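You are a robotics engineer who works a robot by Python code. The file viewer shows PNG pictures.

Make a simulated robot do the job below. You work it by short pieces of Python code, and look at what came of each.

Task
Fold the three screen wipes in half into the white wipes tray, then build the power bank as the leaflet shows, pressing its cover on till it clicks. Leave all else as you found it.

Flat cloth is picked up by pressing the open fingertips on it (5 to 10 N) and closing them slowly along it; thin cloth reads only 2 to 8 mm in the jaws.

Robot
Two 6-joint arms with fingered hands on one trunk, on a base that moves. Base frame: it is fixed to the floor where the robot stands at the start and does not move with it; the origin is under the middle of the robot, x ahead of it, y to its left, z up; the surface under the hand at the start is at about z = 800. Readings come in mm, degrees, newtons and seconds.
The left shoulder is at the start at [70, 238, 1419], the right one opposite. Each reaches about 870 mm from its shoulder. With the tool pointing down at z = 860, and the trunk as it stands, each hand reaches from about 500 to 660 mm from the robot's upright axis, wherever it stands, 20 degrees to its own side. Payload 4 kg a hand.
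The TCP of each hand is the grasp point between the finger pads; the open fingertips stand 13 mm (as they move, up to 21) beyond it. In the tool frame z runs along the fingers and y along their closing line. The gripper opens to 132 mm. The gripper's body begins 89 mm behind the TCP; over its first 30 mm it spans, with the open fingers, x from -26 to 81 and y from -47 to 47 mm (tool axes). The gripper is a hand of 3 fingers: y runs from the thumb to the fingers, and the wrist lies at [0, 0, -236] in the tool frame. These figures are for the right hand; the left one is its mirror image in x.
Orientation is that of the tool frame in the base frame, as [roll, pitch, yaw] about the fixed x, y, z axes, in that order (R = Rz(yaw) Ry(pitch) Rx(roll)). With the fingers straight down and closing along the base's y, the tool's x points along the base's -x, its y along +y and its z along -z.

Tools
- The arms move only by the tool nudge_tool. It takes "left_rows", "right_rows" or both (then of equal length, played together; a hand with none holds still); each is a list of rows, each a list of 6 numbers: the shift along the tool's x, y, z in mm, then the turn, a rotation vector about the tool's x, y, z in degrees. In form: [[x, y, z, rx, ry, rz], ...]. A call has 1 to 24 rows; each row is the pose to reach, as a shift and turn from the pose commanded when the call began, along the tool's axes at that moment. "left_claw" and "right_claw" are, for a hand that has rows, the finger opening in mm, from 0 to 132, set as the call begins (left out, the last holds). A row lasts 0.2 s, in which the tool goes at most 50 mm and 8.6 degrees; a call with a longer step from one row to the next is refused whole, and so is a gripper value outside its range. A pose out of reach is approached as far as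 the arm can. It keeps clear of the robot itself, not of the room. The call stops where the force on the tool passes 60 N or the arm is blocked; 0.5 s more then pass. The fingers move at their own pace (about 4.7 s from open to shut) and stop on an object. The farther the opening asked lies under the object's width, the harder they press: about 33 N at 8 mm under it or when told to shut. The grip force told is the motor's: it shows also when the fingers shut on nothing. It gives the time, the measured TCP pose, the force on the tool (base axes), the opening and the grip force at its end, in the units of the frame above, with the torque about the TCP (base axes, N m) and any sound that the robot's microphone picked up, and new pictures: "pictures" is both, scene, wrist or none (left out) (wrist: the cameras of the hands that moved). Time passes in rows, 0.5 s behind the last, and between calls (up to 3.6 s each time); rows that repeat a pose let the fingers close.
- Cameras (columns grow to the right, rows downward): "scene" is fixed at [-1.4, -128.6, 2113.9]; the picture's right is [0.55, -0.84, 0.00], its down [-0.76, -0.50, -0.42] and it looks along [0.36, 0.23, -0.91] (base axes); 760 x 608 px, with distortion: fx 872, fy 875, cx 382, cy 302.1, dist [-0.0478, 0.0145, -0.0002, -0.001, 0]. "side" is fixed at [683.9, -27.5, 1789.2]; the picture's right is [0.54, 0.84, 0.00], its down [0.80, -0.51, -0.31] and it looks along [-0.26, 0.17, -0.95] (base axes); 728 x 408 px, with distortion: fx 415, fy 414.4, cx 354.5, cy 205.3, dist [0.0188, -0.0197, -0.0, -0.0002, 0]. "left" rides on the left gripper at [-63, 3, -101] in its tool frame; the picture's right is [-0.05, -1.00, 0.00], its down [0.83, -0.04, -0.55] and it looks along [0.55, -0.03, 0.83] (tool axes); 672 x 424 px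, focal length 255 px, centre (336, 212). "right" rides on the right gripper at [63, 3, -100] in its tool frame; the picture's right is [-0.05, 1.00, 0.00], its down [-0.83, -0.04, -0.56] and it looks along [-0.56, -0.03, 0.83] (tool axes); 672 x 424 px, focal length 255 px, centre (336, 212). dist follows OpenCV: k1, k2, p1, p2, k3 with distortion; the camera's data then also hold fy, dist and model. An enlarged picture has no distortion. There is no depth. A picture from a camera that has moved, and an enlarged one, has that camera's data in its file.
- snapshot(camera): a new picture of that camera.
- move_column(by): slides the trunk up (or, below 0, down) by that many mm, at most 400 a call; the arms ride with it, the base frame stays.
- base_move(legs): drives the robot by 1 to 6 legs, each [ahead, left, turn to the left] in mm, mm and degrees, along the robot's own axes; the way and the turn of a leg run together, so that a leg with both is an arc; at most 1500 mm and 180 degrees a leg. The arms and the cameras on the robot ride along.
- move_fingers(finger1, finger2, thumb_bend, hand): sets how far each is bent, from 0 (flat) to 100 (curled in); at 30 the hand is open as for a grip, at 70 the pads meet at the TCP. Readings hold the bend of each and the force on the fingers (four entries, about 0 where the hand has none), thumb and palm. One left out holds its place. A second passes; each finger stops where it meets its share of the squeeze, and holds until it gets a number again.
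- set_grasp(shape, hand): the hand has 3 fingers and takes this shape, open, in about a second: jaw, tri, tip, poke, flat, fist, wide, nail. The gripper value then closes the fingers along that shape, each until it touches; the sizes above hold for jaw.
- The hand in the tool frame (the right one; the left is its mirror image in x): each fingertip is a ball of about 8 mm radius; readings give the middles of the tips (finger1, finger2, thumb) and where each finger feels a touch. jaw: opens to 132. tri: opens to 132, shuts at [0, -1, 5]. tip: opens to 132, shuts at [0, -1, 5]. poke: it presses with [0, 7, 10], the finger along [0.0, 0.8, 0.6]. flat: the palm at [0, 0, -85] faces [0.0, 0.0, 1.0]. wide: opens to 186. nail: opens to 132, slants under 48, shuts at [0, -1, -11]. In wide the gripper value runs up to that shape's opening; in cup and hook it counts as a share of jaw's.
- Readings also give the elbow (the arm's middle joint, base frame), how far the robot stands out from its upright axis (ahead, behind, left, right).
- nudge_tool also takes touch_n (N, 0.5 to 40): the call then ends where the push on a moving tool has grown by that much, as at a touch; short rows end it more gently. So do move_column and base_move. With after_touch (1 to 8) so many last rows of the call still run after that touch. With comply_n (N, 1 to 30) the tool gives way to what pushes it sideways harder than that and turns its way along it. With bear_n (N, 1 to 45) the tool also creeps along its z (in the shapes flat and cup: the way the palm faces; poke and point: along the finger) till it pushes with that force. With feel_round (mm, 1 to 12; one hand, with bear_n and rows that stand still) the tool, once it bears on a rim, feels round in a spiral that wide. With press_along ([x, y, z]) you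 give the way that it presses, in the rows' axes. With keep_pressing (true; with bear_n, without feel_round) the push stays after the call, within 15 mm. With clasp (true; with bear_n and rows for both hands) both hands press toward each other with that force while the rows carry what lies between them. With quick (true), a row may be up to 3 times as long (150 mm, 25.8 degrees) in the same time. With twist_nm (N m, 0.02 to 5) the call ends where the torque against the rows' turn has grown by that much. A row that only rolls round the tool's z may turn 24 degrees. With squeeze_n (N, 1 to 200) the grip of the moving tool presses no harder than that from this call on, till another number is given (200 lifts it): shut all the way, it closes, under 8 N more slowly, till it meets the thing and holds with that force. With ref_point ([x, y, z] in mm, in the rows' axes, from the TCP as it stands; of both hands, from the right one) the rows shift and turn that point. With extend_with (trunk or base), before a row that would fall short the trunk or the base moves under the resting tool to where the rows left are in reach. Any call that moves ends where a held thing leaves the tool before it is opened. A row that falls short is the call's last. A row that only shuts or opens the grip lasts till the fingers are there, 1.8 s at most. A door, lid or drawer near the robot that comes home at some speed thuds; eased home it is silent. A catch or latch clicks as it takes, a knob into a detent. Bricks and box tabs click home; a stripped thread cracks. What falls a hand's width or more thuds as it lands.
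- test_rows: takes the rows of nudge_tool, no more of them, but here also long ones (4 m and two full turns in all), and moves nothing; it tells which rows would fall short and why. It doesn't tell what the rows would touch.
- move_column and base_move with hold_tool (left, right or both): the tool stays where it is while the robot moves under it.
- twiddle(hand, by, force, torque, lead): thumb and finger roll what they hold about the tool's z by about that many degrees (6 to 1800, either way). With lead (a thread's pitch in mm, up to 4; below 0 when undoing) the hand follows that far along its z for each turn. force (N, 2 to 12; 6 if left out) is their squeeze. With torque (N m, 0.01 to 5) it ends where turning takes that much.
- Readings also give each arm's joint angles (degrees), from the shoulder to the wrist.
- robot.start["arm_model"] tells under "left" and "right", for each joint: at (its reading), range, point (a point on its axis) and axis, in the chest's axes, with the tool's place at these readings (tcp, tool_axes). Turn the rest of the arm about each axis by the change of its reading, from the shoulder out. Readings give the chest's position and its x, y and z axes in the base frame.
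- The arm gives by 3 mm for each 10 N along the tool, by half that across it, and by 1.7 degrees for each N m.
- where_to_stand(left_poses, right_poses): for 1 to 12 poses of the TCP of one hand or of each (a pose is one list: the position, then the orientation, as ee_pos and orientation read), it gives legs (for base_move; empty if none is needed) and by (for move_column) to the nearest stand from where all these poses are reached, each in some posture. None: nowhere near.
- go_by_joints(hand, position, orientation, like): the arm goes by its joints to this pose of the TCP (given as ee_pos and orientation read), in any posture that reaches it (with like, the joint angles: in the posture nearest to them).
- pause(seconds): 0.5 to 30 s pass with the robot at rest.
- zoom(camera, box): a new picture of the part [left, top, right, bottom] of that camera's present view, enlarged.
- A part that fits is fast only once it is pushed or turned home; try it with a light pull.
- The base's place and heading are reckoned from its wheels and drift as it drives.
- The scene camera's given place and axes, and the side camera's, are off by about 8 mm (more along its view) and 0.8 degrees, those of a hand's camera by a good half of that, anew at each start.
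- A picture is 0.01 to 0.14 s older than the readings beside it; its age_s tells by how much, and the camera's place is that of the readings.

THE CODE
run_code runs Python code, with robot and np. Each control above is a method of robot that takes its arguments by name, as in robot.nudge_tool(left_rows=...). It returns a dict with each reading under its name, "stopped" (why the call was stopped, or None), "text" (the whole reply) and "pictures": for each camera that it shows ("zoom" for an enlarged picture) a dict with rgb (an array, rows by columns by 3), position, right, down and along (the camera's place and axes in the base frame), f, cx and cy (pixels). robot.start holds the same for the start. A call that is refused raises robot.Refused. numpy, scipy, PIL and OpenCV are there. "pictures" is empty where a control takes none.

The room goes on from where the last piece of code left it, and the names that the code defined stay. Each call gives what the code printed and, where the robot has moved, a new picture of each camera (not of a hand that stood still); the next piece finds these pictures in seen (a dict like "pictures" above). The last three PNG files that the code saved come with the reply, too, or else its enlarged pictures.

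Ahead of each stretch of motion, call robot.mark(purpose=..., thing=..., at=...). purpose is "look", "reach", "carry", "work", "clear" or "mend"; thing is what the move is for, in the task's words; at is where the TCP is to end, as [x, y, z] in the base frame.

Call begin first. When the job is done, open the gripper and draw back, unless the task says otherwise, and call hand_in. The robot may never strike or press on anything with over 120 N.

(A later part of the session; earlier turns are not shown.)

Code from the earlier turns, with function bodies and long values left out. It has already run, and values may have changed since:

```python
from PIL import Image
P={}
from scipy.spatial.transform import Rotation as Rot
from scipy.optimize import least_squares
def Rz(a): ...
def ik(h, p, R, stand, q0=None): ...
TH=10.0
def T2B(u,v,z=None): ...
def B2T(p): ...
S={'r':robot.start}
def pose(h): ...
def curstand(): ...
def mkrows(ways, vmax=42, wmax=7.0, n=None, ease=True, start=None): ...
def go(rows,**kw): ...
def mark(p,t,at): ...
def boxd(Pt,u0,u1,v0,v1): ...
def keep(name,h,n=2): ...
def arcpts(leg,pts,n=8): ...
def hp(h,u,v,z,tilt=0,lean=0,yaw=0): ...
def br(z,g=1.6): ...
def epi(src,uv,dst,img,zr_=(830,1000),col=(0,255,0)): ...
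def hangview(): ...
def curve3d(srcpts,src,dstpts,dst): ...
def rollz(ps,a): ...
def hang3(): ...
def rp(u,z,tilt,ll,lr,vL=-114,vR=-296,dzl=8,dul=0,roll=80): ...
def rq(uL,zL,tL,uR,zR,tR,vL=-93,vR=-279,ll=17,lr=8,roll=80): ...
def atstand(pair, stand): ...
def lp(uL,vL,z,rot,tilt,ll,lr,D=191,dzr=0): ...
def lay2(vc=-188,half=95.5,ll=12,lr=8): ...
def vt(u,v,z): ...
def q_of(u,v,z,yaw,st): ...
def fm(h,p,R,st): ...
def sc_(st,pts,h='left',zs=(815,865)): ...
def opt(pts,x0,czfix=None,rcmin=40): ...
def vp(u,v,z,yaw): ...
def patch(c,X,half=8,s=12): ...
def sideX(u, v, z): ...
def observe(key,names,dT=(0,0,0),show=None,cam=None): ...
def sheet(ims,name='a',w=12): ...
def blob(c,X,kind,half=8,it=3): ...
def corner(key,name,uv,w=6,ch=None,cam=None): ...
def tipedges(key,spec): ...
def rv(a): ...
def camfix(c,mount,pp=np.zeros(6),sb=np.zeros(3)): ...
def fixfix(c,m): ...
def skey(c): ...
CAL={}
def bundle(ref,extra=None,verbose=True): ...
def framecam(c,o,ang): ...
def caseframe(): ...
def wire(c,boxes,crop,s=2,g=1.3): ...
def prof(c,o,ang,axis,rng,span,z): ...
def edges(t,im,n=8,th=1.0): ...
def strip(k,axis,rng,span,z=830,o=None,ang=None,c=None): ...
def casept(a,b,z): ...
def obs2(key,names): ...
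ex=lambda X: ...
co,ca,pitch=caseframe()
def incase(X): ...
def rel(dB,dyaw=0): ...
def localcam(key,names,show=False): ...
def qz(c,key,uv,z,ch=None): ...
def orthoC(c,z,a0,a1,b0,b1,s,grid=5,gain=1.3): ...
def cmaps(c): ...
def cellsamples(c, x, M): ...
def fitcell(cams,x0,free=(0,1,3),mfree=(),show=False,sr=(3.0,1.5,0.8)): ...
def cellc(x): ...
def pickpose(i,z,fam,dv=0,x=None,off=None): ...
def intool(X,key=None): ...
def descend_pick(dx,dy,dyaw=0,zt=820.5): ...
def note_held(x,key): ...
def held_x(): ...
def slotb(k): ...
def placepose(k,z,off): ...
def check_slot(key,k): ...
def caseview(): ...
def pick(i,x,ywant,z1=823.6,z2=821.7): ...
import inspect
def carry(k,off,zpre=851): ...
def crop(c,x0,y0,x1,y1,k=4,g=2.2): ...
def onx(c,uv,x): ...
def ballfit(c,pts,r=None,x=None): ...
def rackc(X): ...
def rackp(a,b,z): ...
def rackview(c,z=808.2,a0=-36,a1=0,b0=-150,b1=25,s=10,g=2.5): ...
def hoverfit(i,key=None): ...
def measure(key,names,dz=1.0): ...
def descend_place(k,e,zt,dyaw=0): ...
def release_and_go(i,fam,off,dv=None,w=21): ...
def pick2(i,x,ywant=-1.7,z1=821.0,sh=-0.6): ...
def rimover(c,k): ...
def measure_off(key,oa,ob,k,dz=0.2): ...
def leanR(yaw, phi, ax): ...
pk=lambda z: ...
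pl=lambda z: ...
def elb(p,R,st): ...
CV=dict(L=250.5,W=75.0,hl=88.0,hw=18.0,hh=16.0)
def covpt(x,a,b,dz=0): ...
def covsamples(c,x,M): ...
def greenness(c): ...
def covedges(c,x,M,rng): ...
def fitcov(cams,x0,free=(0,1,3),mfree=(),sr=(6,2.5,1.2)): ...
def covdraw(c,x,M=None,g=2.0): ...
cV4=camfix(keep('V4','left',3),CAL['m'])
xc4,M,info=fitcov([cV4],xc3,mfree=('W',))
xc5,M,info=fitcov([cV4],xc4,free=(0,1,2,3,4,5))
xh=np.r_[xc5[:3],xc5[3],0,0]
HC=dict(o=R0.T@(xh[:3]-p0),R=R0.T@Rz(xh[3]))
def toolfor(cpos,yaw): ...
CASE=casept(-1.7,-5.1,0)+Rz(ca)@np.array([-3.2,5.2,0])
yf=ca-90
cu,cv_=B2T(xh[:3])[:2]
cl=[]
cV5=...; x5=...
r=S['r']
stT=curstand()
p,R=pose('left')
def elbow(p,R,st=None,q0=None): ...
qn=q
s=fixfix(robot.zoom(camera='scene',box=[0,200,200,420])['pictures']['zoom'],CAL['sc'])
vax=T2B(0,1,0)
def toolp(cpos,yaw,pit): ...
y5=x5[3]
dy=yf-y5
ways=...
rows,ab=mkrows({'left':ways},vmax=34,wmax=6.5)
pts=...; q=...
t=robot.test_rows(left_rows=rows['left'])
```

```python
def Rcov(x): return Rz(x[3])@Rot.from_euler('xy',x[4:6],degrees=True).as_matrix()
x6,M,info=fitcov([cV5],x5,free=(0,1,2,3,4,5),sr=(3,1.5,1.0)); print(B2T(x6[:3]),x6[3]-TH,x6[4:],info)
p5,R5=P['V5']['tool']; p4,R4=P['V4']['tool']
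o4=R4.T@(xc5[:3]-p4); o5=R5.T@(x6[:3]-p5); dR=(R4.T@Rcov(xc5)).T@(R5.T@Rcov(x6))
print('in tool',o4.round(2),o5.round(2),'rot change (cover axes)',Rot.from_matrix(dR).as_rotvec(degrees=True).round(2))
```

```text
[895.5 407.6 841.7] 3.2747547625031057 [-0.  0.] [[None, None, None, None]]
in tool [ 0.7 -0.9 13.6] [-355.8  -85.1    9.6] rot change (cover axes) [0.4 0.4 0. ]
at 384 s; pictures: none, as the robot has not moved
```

```python
print(x5,B2T(x5[:3]))
p5,R5=P['V5']['tool']; Rc=R5@HC['R']; e_=Rot.from_matrix(Rz(-np.degrees(np.arctan2(Rc[1,0],Rc[0,0])))@Rc).as_euler('xyz',degrees=True)
x5=np.r_[p5+R5@HC['o'],np.degrees(np.arctan2(Rc[1,0],Rc[0,0])),e_[:2]]; print(x5)
q_,ok=covedges(cV5,x5,CV,3); u,n,sc,ty=covsamples(cV5,x5,CV); e=((u-q_)*n).sum(1)/sc
for t in range(4): print(t,e[ok&(ty==t)].round(1))
x6,M,info=fitcov([cV5],x5,free=(0,1,2,3,4,5),sr=(3,1.5,1.0)); print(B2T(x6[:3]),x6[3]-TH,x6[4:],info)
o4=R4.T@(xc5[:3]-p4); o5=R5.T@(x6[:3]-p5); dR=(R4.T@Rcov(xc5)).T@(R5.T@Rcov(x6))
print('in tool',o4.round(2),o5.round(2),'rot change (cover axes)',Rot.from_matrix(dR).as_rotvec(degrees=True).round(2))
```

```text
[444.9 556.9 841.7  13.3   0.    0. ] [534.9 471.2 841.7]
[444.9 556.9 841.7  13.3  -0.1  -0.3]
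0 [ 0.3  0.2  0.2  0.3  0.2  0.3  0.2  0.2  0.3  0.2  0.4  0.1  0.1  0.1  0.1 -0.1  0.1  0.  -0.  -0.  -0.  -0.  -0. ]
1 [ 0.2  0.2  0.2  0.1  0.2  0.1  0.1  0.1  0.1  0.1  0.1  0.1  0.1  0.1  0.   0.1  0.   0.  -0.  -0.  -0.1 -0.  -0.1 -0.  -0.1 -0.2 -0.1 -0.2 -0.1
 -0.2 -0.2 -0.2 -0.2 -0.2 -0.3 -0.3 -0.3 -0.3]
2 []
3 [0.3 0.1 0.6 0.5 0.5 0.5 0.6 0.6 0.7 0.8 0.6 0.8 0.8 1.  0.7 0.9 0.8 1.2 1.  1. ]
Traceback (most recent call last):
  File "code230", line 6, in <module>
    x6,M,info=fitcov([cV5],x5,free=(0,1,2,3,4,5),sr=(3,1.5,1.0)); print(B2T(x6[:3]),x6[3]-TH,x6[4:],info)
              ~~~~~~^^^^^^^^^^^^^^^^^^^^^^^^^^^^^^^^^^^^^^^^^^^^
  File "code221", line 27, in fitcov
    obs=[covedges(c,x,M,rng) for c in cams]
         ~~~~~~~~^^^^^^^^^^^
  File "code221", line 18, in covedges
    s=np.arange(-rng*sc[i]-4,rng*sc[i]+4.01,0.25); p=u[i]+s[:,None]*n[i]
numpy._core._exceptions._ArrayMemoryError: Unable to allocate 15.6 GiB for an array with shape (2093945121,) and data type float64
at 384 s; pictures: none, as the robot has not moved
```

```python
def fitcov(cams,x0,free=(0,1,3),mfree=(),sr=(6,2.5,1.2),edges=None,w=0.02):
    x=np.array(x0,float); M=dict(CV); edges=edges or covedges; free=list(free)
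    for rng in sr:
        obs=[edges(c,x,M,rng) for c in cams]; sc0=[covsamples(c,x,M)[2] for c in cams]
        def f(d):
            xx=x.copy(); xx[free]+=d[:len(free)]; MM=dict(M); MM.update((k,M[k]+v) for k,v in zip(mfree,d[len(free):])); out=[]
            for c,(q,ok),s0 in zip(cams,obs,sc0):
                u,n,sc,ty=covsamples(c,xx,MM); out.append((((u-q)*n).sum(1)/np.maximum(s0,1e-3))[ok])
            return np.concatenate(out+[w*d])
        s=least_squares(f,np.zeros(len(free)+len(mfree)),loss='cauchy',f_scale=0.3,bounds=(-15,15),diff_step=None)
        x[free]+=s.x[:len(free)]; M.update((k,M[k]+v) for k,v in zip(mfree,s.x[len(free):]))
    info=[]
    for c,(q,ok) in zip(cams,obs):
        u,n,sc,ty=covsamples(c,x,M); e=((u-q)*n).sum(1)/np.maximum(sc,1e-3)
        info.append([(int((ok&(ty==t)).sum()),round(float(np.median(e[ok&(ty==t)])),2),round(float(np.std(e[ok&(ty==t)])),2)) if (ok&(ty==t)).any() else None for t in range(4)])
    return x,M,info
xc5,M,info=fitcov([cV4],xc4,free=(0,1,2,3,4,5),sr=(3,1.5,1.0)); print(B2T(xc5[:3]),xc5[3]-TH,xc5[4:].round(2),info)
x6,M,info=fitcov([cV5],x5,free=(0,1,2,3,4,5),sr=(3,1.5,1.0)); print(B2T(x6[:3]),x6[3]-TH,x6[4:].round(2),info)
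o4=R4.T@(xc5[:3]-p4); o5=R5.T@(x6[:3]-p5); dR=(R4.T@Rcov(xc5)).T@(R5.T@Rcov(x6))
print('in tool',o4.round(2).tolist(),o5.round(2).tolist(),'rot change (cover axes)',Rot.from_matrix(dR).as_rotvec(degrees=True).round(2).tolist())
```

```text
[582.  486.2 807.8] 3.872038870928053 [-0.3 -0.1] [[(24, -0.01, 0.07), (39, -0.0, 0.04), None, (17, -0.03, 0.11)]]
[534.5 471.2 841.8] 3.246247225820948 [-0.5 -0.6] [[(22, -0.01, 0.07), (38, -0.0, 0.04), None, (20, 0.04, 0.11)]]
in tool [0.7, -0.94, 13.65] [0.99, -0.91, 13.58] rot change (cover axes) [-0.08, -0.25, -0.03]
at 384 s; pictures: none, as the robot has not moved
```

```python
HC['R']=HC['R']@dR; HC['o']=o5.copy()
ways=[toolp(T2B(503,462,850),y5,11.5),toolp(T2B(478,427,854),y5+dy*0.05,14.5),toolp(T2B(477,368,855),y5+dy*0.28,10),toolp(T2B(487,283,854),y5+dy*0.66,3),toolp(T2B(504,160,852),y5+dy*0.98,0),toolp(CASE+[0,0,840.5],yf,0)]
rows,ab=mkrows({'left':ways},vmax=34,wmax=6.5); q=qn; cl=[]
for (pp,Rq) in ab['left']:
    cc=pp+Rq@HC['o']; Rc=Rq@HC['R']; pts=np.array([B2T(cc+Rc@np.array([a_,b_,-6])) for a_ in np.linspace(-125.3,125.3,40) for b_ in (-37.5,37.5)])
    q,e,J=ik('left',pp,Rq,stT,q); cl.append((round(boxd(pts[:,:2],626,850,-30,412)),round(B2T(J[2])[1]),round(float(fm('left',pp,Rq,stT)),1)))
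print(len(cl),cl)
t=robot.test_rows(left_rows=rows['left']); print(t['text'][:60])
if 'every row' in t['text'] and min(c_[0] for c_ in cl)>=14 and max(c_[1] for c_ in cl)<=471:
    mark('carry','power bank cover',toolfor(CASE+[0,0,831],yf)[0])
    r=go(rows); print(r['left_fingertips'],r['left_moment'])
    cV6=camfix(keep('V6','left',3),CAL['m']); p,R=pose('left'); Rc=R@HC['R']; yy=np.degrees(np.arctan2(Rc[1,0],Rc[0,0]))
    x7=np.r_[p+R@HC['o'],yy,Rot.from_matrix(Rz(-yy)@Rc).as_euler('xyz',degrees=True)[:2]]; print(B2T(x7[:3]),x7[3]-TH,x7[4:])
    Image.fromarray(covdraw(cV6,x7)).resize((1680,1060)).save('a.png'); caseview()
```

```text
20 [(27, 470, 4.8), (23, 457, 5.3), (15, 454, 3.2), (31, 449, 1.8), (26, 446, 1.8), (23, 442, 1.9), (22, 437, 2.1), (22, 429, 2.1), (24, 422, 2.1), (26, 414, 2.3), (30, 405, 2.4), (34, 393, 2.6), (40, 377, 2.5), (47, 354, 2.2), (54, 327, 2.1), (62, 299, 2.2), (71, 271, 2.7), (71, 241, 3.3), (70, 219, 4.3), (69, 210, 4.8)]
every row is in reach
left fingertips at the last pose, as n
t 389.0 stopped None base [-103.7, 61.0, -11.3] chest z 1299.5
  left pos [488.0, 187.9, 853.7] T [513.2 100.3 853.7] ori [175.9, -0.4, 104.0] F [-0.1, 0.0, -0.7] w 14.5 g 24.6 ff [11.3, 11.1, 0.0, 0.0, 23.0, 0.0] q [24.6, -1.0, 0.0, 83.7, -3.2, -104.5, 24.6]
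  | left joints allow a turn about the tool's z of: [190.0, -140.0]
  | the left forearm leant on something, up to 7 N
  | stops so far: 1
[[-12.3, 15.1, 4.6], [12.5, 14.9, 5.5], [0.2, -13.6, 2.1]] [0.0, -0.01, 0.0]
[513.2 101.4 840.1] -86.05559687153101 [0.3 0.1]
at 389 s; pictures: scene, left, side, a.png, c.png
```

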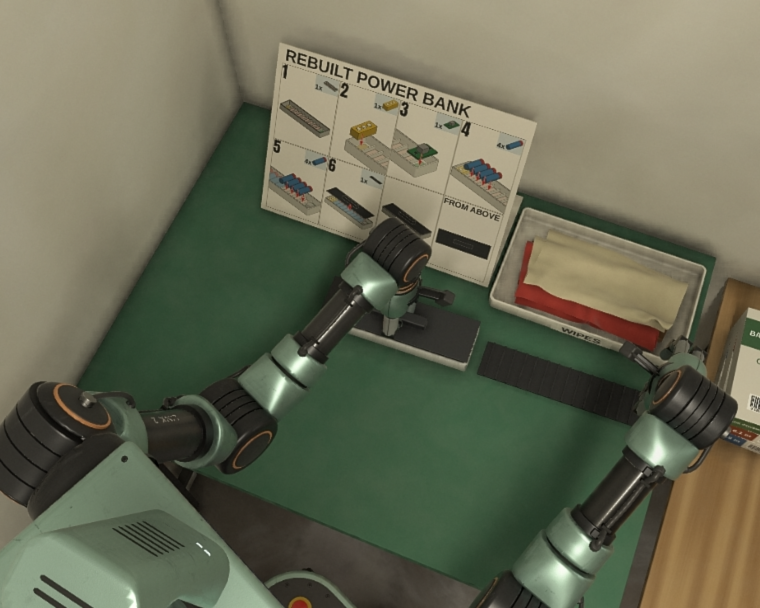

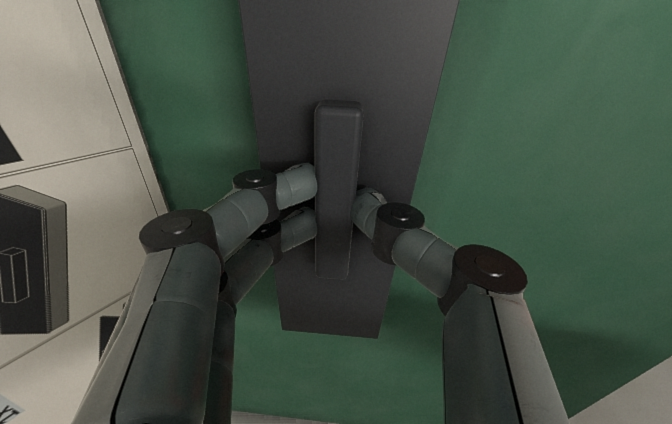

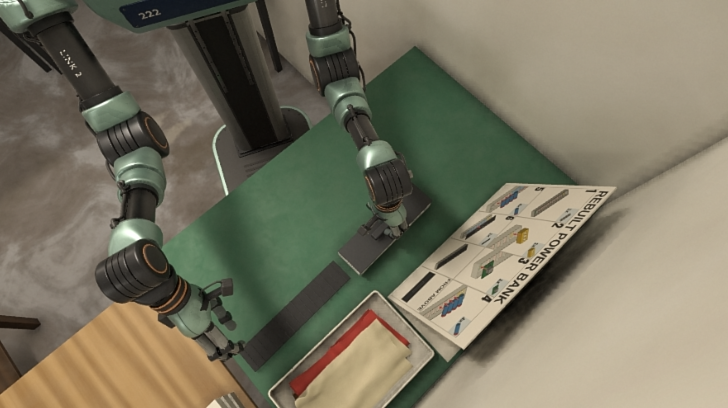

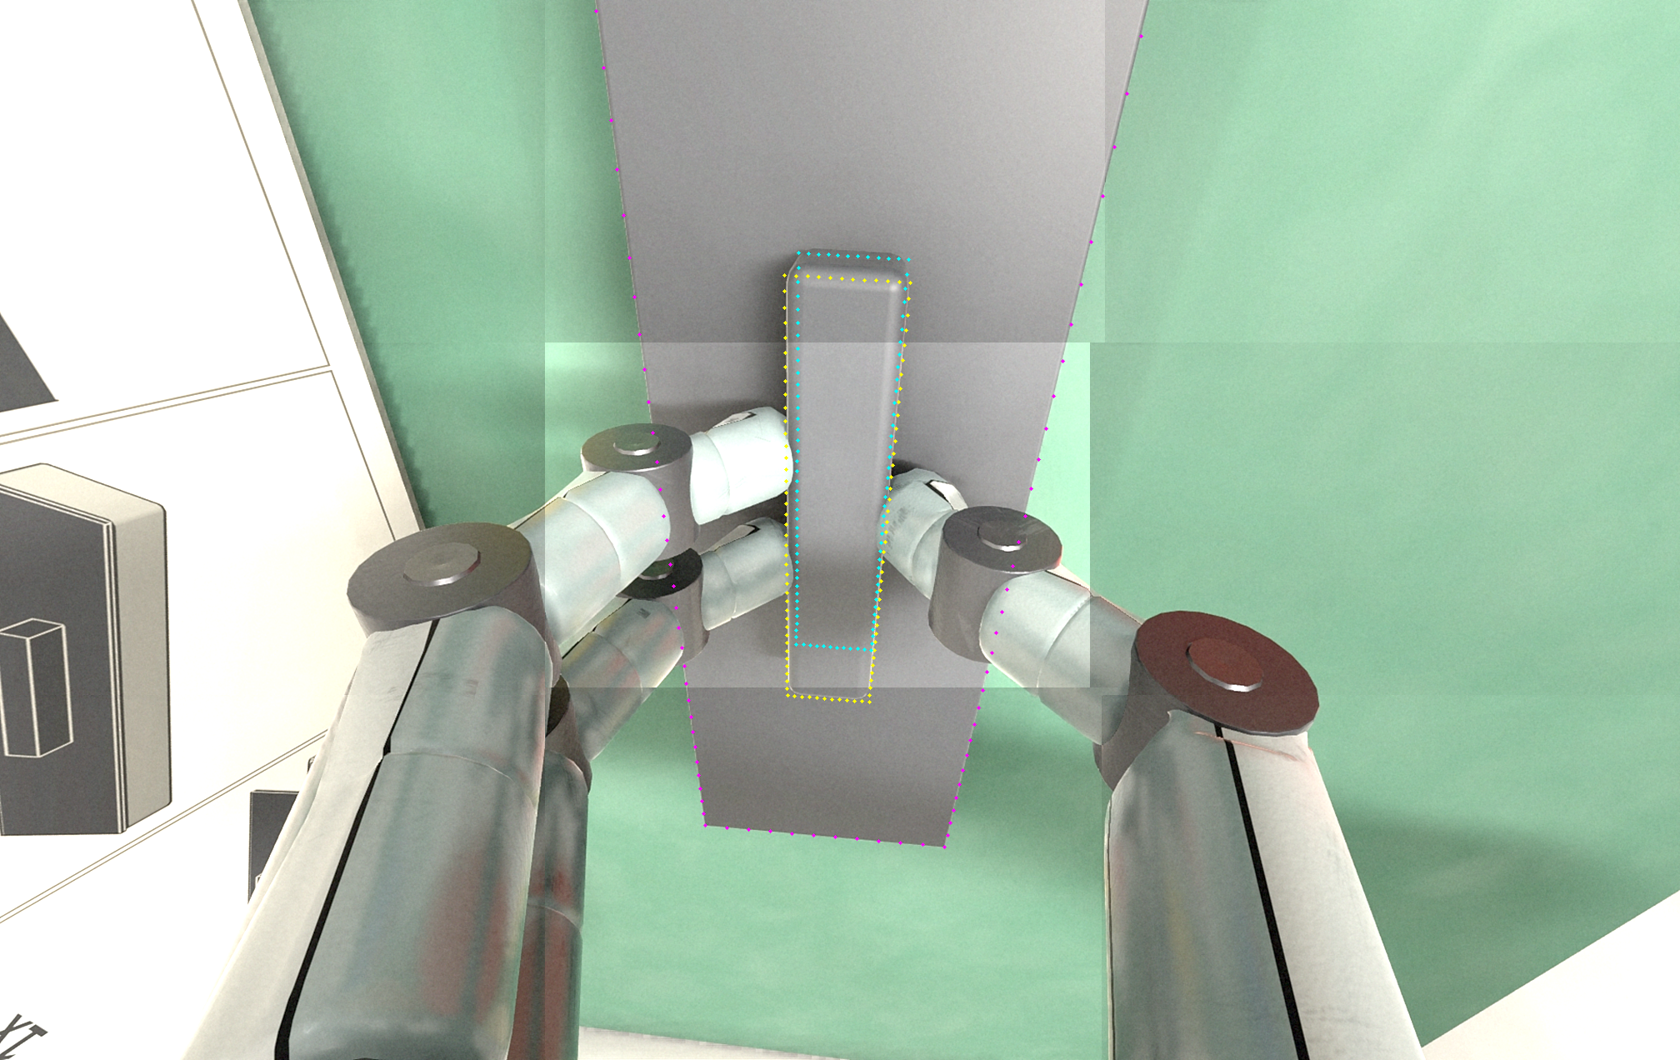

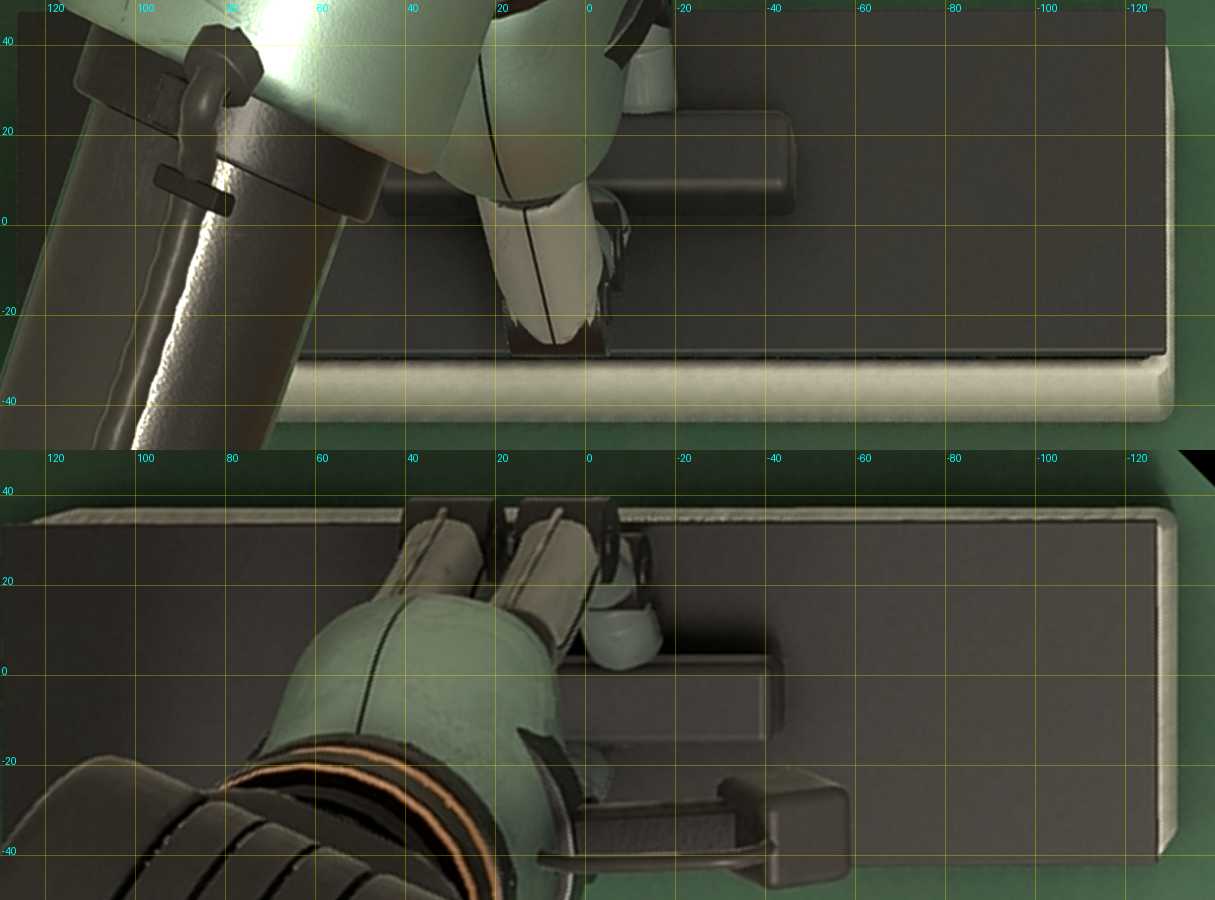

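```python
def zf(cam,box): return fixfix(robot.zoom(camera=cam,box=box)['pictures']['zoom'],CAL['sc' if cam=='scene' else 'sd'])
def ends():
    return dict(scB=zf('scene',[395,290,505,378]),scL=zf('scene',[290,250,400,338]),sd=zf('side',[325,175,445,280]),sdB=zf('side',[325,232,405,282]),sdL=zf('side',[385,172,465,222]))
E1=ends()
for k in ('cs_side','cs_scene','hs','hd','H3_scene','H3_side'): print(k,P[k]['rgb'].shape,round(P[k]['f']),np.round(P[k]['position'],1))
print(np.round(E1['scB']['position'],1),np.round(E1['sd']['position'],1))
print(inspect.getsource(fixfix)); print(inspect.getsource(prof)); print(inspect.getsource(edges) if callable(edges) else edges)
print(incase(np.array(E1['scB']['position'])),incase(np.array(E1['sd']['position'])))
A=[orthoC(E1['scB'],840,-55,50,-145,-70,7,10,1.6),orthoC(E1['sdB'],840,-55,50,-145,-70,7,10,1.6)]
B=[orthoC(E1['scL'],840,-55,50,60,135,7,10,1.6),orthoC(E1['sdL'],840,-55,50,60,135,7,10,1.6)]
Image.fromarray(np.vstack([np.hstack([B[0],A[0]]),np.hstack([B[1],A[1]])])).save('a.png')
```

```text
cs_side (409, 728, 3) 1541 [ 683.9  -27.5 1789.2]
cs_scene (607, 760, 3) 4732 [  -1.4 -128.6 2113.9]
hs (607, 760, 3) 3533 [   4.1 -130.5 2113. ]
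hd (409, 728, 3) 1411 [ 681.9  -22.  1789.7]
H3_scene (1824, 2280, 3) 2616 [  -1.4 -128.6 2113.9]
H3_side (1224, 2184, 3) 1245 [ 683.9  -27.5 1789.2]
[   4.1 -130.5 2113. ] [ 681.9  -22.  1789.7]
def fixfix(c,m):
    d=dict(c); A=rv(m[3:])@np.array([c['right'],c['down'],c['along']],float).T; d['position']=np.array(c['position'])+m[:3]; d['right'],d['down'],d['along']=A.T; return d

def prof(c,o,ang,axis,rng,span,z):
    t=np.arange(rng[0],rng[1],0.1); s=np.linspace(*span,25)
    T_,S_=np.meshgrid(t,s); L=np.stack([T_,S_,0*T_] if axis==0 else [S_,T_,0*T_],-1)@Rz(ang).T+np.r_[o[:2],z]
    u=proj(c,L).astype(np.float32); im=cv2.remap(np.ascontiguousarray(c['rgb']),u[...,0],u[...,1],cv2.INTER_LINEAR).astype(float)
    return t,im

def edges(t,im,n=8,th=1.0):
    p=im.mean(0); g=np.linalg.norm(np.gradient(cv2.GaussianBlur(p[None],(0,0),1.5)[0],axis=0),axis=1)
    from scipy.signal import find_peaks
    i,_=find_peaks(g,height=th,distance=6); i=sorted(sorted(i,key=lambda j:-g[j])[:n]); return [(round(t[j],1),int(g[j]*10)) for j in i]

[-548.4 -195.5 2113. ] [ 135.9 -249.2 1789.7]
at 389 s; pictures: a.png
```

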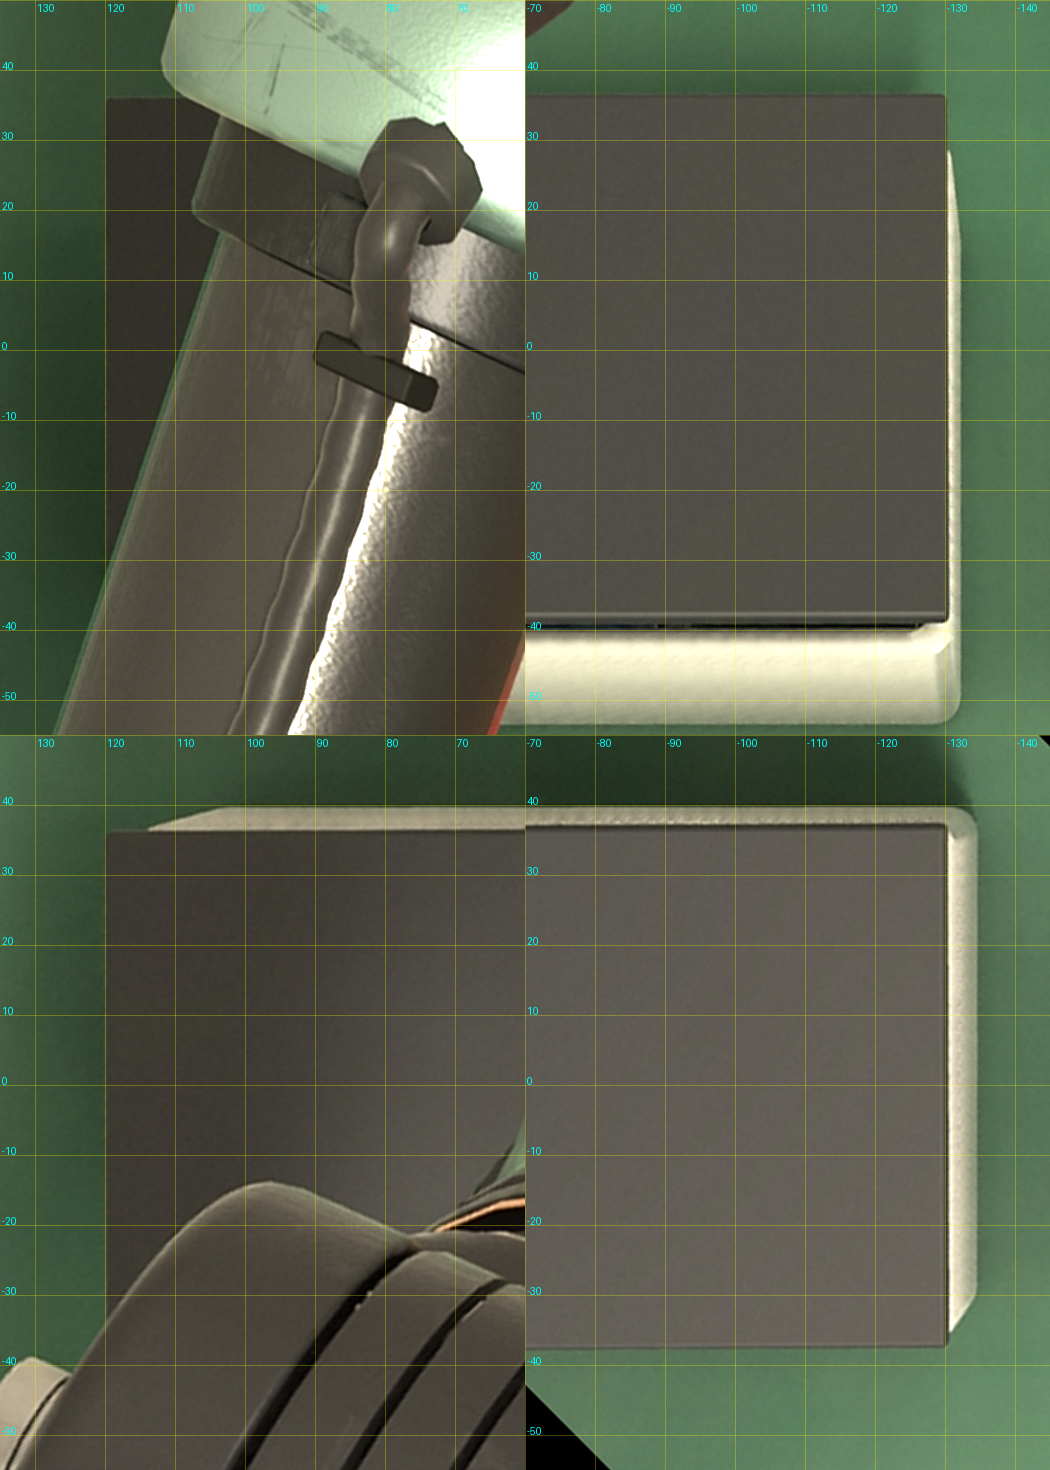

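```python
def ed(c,axis,rng,span,z,n=4):
    t,im=prof(c,co,ca,axis,rng,span,z); return [(float(a_),b_) for a_,b_ in edges(t,im,n,0.6)]
cs=fixfix(P['cs_scene'],CAL['sc']); cd=fixfix(P['cs_side'],CAL['sd'])
for nm,c in [('cs',cs),('hs',P['hs']),('cd',cd),('hd',P['hd'])]:
    print(nm)
    for b0 in (-115,105):
        if nm=='hs' and b0>0: continue
        print('  a at b',b0,ed(c,0,(-58,-28),(b0-5,b0+5),829),ed(c,0,(26,46),(b0-5,b0+5),829))
    print('  b',ed(c,1,(-140,-120),(-30,-20),829),ed(c,1,(108,130),(-10,10),829) if nm!='hs' else '')
def coverprof(E,z):
    print('scB a',ed(E['scB'],0,(-58,-28),(-120,-100),z),ed(E['scB'],0,(26,46),(-120,-100),z,1),'b',ed(E['scB'],1,(-140,-120),(-20,10),z))
    print('scL a',ed(E['scL'],0,(26,46),(113,118),z,1),'b',ed(E['scL'],1,(112,130),(0,25),z,1))
    print('sdB a',ed(E['sdB'],0,(-48,-28),(-120,-100),z,1),ed(E['sdB'],0,(26,46),(-120,-100),z),'b',ed(E['sdB'],1,(-140,-120),(-20,10),z))
    print('sdL a',ed(E['sdL'],0,(26,46),(80,100),z),'b',ed(E['sdL'],1,(112,130),(-10,25),z,1))
coverprof(E1,840.0)
```

```text
cs
  a at b -115 [] []
  a at b 105 [(-49.2, 95), (-35.4, 158), (-31.7, 52), (-29.6, 65)] [(29.1, 14), (30.9, 19), (32.1, 37), (35.6, 237)]
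  b [] [(110.4, 19), (116.2, 47), (119.9, 280), (122.1, 23)]
hs
  a at b -115 [(-41.7, 67), (-39.0, 25), (-37.0, 41), (-35.4, 184)] [(33.7, 12), (35.3, 7), (39.3, 7), (40.7, 11)]
  b [(-131.7, 148), (-130.6, 78), (-127.2, 60), (-126.4, 197)] 
cd
  a at b -115 [(-51.9, 7), (-39.1, 15), (-37.2, 9), (-29.6, 15)] [(27.0, 14), (28.7, 24), (31.6, 10), (40.0, 24)]
  a at b 105 [(-39.1, 217), (-35.9, 62), (-33.7, 32), (-31.6, 47)] [(32.0, 144), (35.3, 65), (37.2, 18), (38.5, 141)]
  b [(-133.3, 63), (-126.3, 105), (-125.0, 70), (-122.9, 67)] [(114.5, 16), (116.4, 41), (118.2, 17), (119.8, 159)]
hd
  a at b -115 [(-39.1, 186), (-35.9, 71), (-33.7, 46), (-31.4, 39)] [(31.9, 180), (35.2, 30), (37.5, 29), (38.5, 160)]
  a at b 105 [(-39.2, 176), (-36.0, 58), (-34.2, 40), (-32.2, 63)] [(29.7, 69), (31.9, 224), (35.1, 61), (38.4, 123)]
  b [(-133.3, 87), (-131.5, 27), (-130.2, 36), (-126.3, 152)] [(112.5, 45), (113.8, 44), (116.4, 45), (119.8, 151)]
scB a [(-53.4, 112), (-41.5, 97), (-39.8, 136), (-39.2, 109)] [(36.0, 19)] b [(-132.2, 156), (-131.2, 91), (-130.5, 326), (-129.9, 15)]
scL a [(35.9, 37)] b [(119.8, 20)]
sdB a [(-37.2, 40)] [(36.5, 54), (37.3, 183), (38.5, 16), (39.7, 166)] b [(-134.6, 103), (-131.2, 55), (-130.5, 332), (-129.8, 71)]
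sdL a [(36.4, 180), (37.1, 12), (38.4, 15), (39.7, 155)] b [(119.8, 16)]
at 389 s; pictures: none, as the robot has not moved
```

```python
p,R=pose('left'); Ra=Rz(ca)
w=Ra@np.array([-0.25,0.0,-0.2])+Rz(x7[3])@np.array([-0.25,0,0])   # raise the board end, level the roll, turn
print('board end rise',np.cross(np.radians(w),Ra@np.array([0,-110,0])).round(2))
rv_=[float(a_) for a_ in R.T@w]; d=Ra@np.array([-0.8,0,0])
rows=[[float(a_) for a_ in R.T@(d+[0,0,-h])]+rv_ for h in (0.5,2.5,4.5,6.5,8.5,10.5,12.5)]
mark('carry','power bank cover',p+d-[0,0,8])
r=go({'left':rows},touch_n=4); print(r['left_moment'],r['left_fingertips'])
E2=ends(); zt=pose('left')[0][2]-13.6-1.4; print(zt); coverprof(E2,zt)
def showends(E,z):
    A=[orthoC(E['scB'],z,-55,50,-145,-70,7,10,1.6),orthoC(E['sdB'],z,-55,50,-145,-70,7,10,1.6)]
    B=[orthoC(E['scL'],z,-55,50,60,135,7,10,1.6),orthoC(E['sdL'],z,-55,50,60,135,7,10,1.6)]
    Image.fromarray(np.vstack([np.hstack([B[0],A[0]]),np.hstack([B[1],A[1]])])).save('a.png')
showends(E2,zt)
```

```text
board end rise [-0.4 -0.1  0.5]
t 390.8 stopped stopped in row 7 (left hand): the force on the tool changed by as much as was asked; the commanded pose now lies on the row's line, as far along as the tool got base [-103.7, 61.0, -11.3] chest z 1299.4
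  left pos [487.2, 187.8, 847.2] T [512.4 100.3 847.2] ori [176.4, -0.2, 103.5] F [0.3, -0.1, 0.7] w 14.5 g 25.6 ff [11.8, 11.7, 0.0, 0.0, 23.7, 0.0] q [24.5, -0.8, 0.0, 82.7, -2.5, -103.8, 24.3]
  | left joints allow a turn about the tool's z of: [190.0, -140.0]
  | stops so far: 1
  | stopped in row 7 (left hand): the force on the tool changed by as much as was asked; the commanded pose now lies on the row's line, as far along as the tool got
[0.0, -0.02, -0.01] [[-12.3, 15.1, 4.6], [12.5, 14.9, 5.5], [0.2, -13.6, 2.1]]
832.2
scB a [(-50.4, 114), (-39.9, 376), (-39.0, 81), (-38.3, 66)] [(35.6, 19)] b [(-132.5, 6), (-131.8, 155), (-131.0, 102), (-130.3, 309)]
scL a [(36.5, 36)] b [(119.9, 17)]
sdB a [(-39.8, 40)] [(34.6, 51), (35.5, 208), (37.7, 25), (38.9, 167)] b [(-133.6, 101), (-131.8, 35), (-130.2, 267), (-129.5, 63)]
sdL a [(35.7, 16), (36.4, 193), (37.0, 26), (38.9, 156)] b [(120.0, 13)]
at 391 s; pictures: scene, left, side, a.png
```

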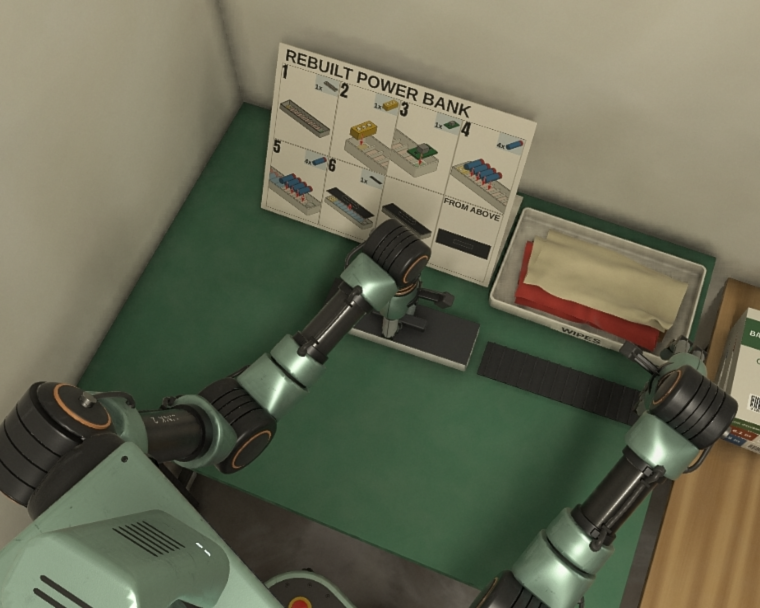

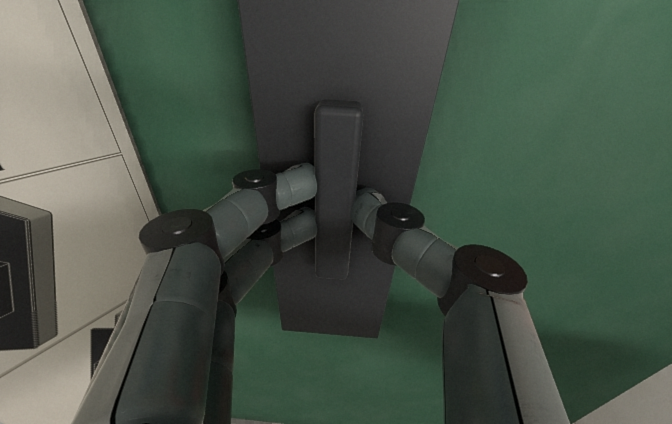

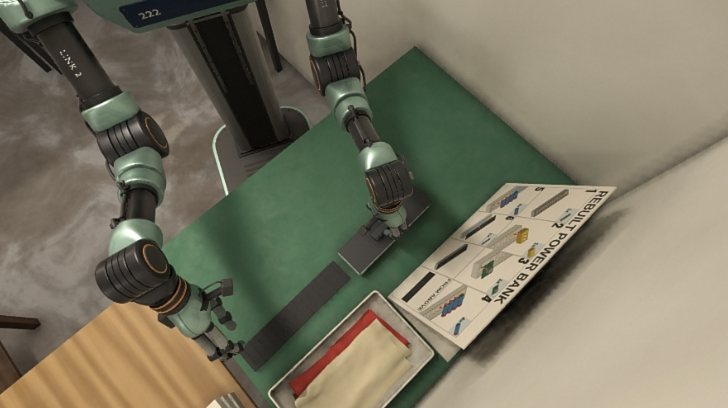

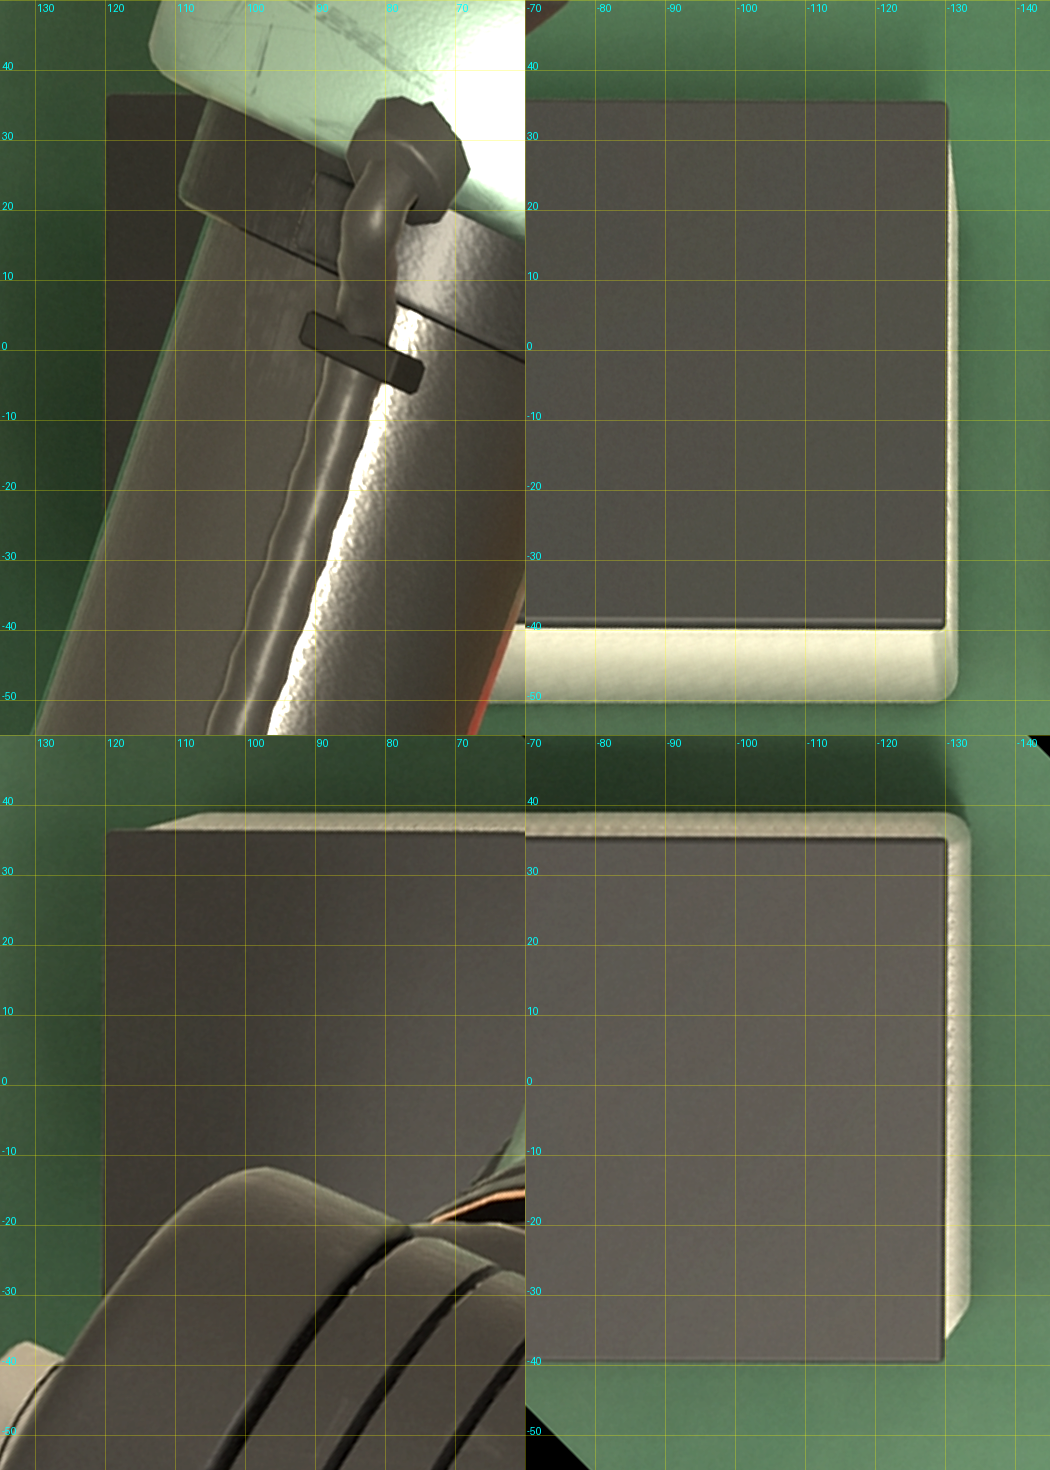

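```python
p,R=pose('left'); dn=[float(a_) for a_ in R.T@np.array([0,0,-1.])]; yz=[float(a_) for a_ in R.T@np.array([0,0,0.15])]
mark('work','power bank cover',p-[0,0,2])
r=go({'left':[[0,0,0]+yz]*8},bear_n=30,press_along=dn); print(r['left_moment'],r['left_fingertips'],r.get('left_touch'))
print([l for l in r['text'].split('\n') if not l.startswith(('left_','right_','chest','robot x','stands','trunk'))])
E3=ends(); coverprof(E3,831.0); showends(E3,831.0)
```

```text
t 392.7 stopped None base [-103.8, 61.0, -11.3] chest z 1299.6
  left pos [487.2, 187.6, 845.1] T [512.4 100.1 845.1] ori [176.2, -0.1, 103.4] F [-5.0, 2.5, 28.1] w 15.8 g 24.5 ff [13.8, 13.7, 0.0, 0.1, 43.5, 0.0] q [25.0, -0.6, 0.0, 81.0, -2.3, -102.7, 24.3]
  | left joints allow a turn about the tool's z of: [190.0, -140.0]
  | heard: snap
  | stops so far: 1
[-0.02, 0.27, -0.02] [[-12.3, 15.1, 4.6], [12.5, 14.9, 5.5], [0.2, -13.6, 2.1]] [[-11.4, 9.8, 4.6], [10.9, 10.1, 4.5], [0.3, -11.2, 8.3]]
['t: 392.7', "left joints allow a turn about the tool's z of: [190.0, -140.0]", 'heard: snap', 'stops so far: 1']
scB a [(-49.9, 109), (-39.7, 382), (-38.8, 83), (-38.1, 69)] [(35.8, 20)] b [(-131.9, 164), (-131.1, 100), (-130.5, 310), (-129.9, 17)]
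scL a [(36.6, 37)] b [(119.7, 17)]
sdB a [(-39.0, 42)] [(34.8, 54), (35.7, 210), (37.5, 23), (38.9, 168)] b [(-133.6, 101), (-131.2, 38), (-130.4, 267), (-129.7, 64)]
sdL a [(35.8, 19), (36.5, 197), (37.2, 33), (38.9, 160)] b [(119.9, 13)]
at 393 s; pictures: scene, side, a.png
```

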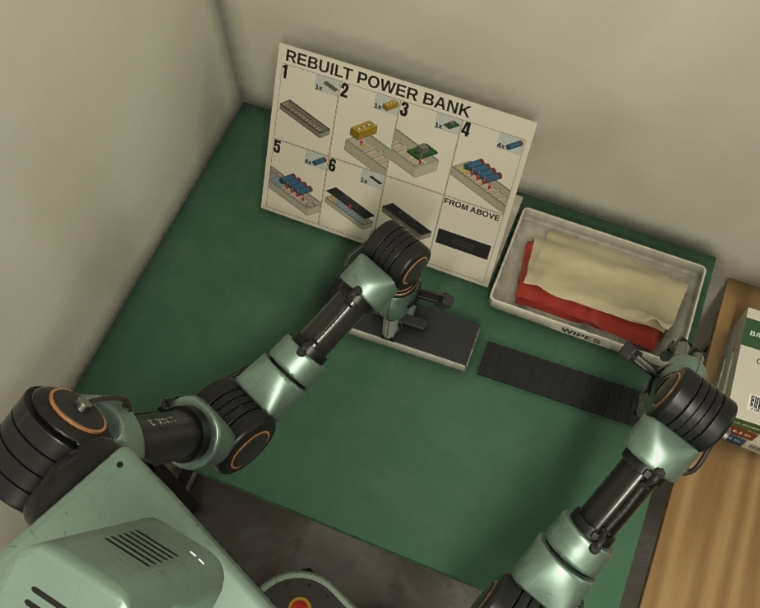

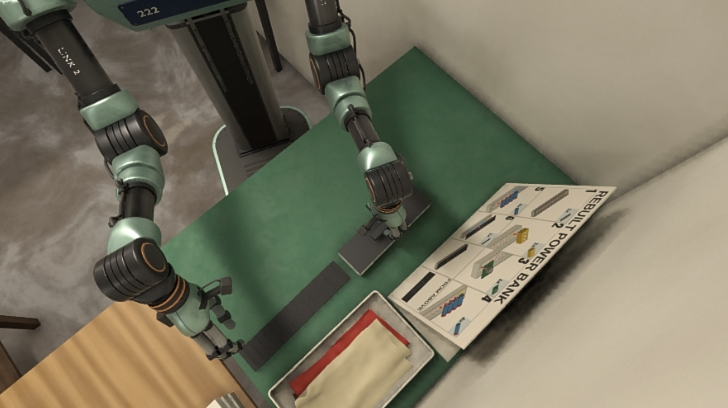

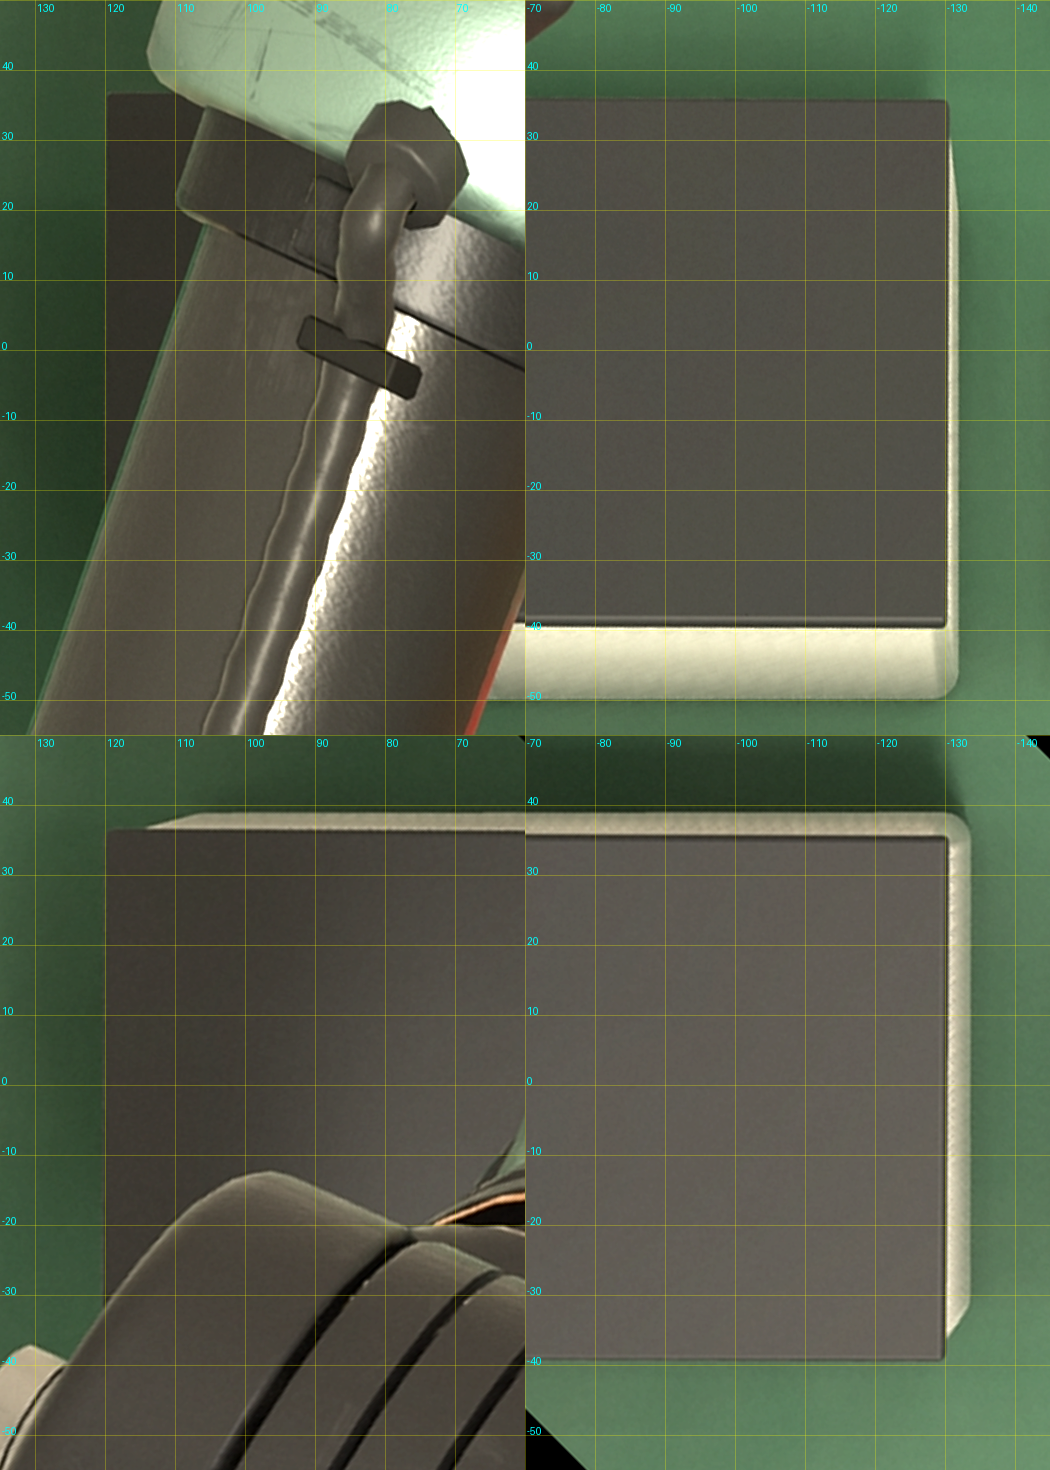

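```python
p,R=pose('left'); upv=[float(a_) for a_ in R.T@np.array([0,0,1.])]
mark('work','power bank cover',p+[0,0,1])
r=go({'left':[[0]*6]*7},bear_n=3,press_along=upv); print(r['left_moment'],r.get('left_mean force'))
print([l for l in r['text'].split('\n') if not l.startswith(('left_','right_','chest','robot x','stands','trunk'))])
E4=ends(); coverprof(E4,831.0)
```

```text
t 394.5 stopped None base [-103.7, 61.0, -11.3] chest z 1299.4
  left pos [487.5, 188.1, 848.6] T [512.8 100.6 848.6] ori [176.5, -0.2, 103.5] F [-0.2, -0.3, -6.3] w 14.9 g 25.2 ff [10.9, 11.1, 0.0, 0.0, 22.0, 0.1] q [24.5, -0.7, 0.0, 83.0, -2.5, -104.2, 24.2]
  | left joints allow a turn about the tool's z of: [190.0, -140.0]
  | stops so far: 1
[0.02, -0.02, 0.0] [-0.96, 0.41, 1.45]
['t: 394.5', "left joints allow a turn about the tool's z of: [190.0, -140.0]", 'stops so far: 1']
scB a [(-48.7, 146), (-38.4, 388), (-37.5, 79), (-36.8, 65)] [(37.3, 20)] b [(-131.7, 166), (-130.6, 89), (-130.0, 319), (-129.4, 18)]
scL a [(37.1, 37)] b [(120.3, 16)]
sdB a [(-40.3, 40)] [(34.4, 52), (35.2, 210), (36.0, 19), (38.5, 191)] b [(-133.2, 119), (-130.3, 43), (-129.6, 296), (-128.9, 66)]
sdL a [(35.7, 17), (36.4, 204), (37.2, 35), (38.8, 164)] b [(121.1, 13)]
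at 395 s; pictures: scene, left, side, 1617_zoom.png, 1618_zoom.png, 1619_zoom.png
```

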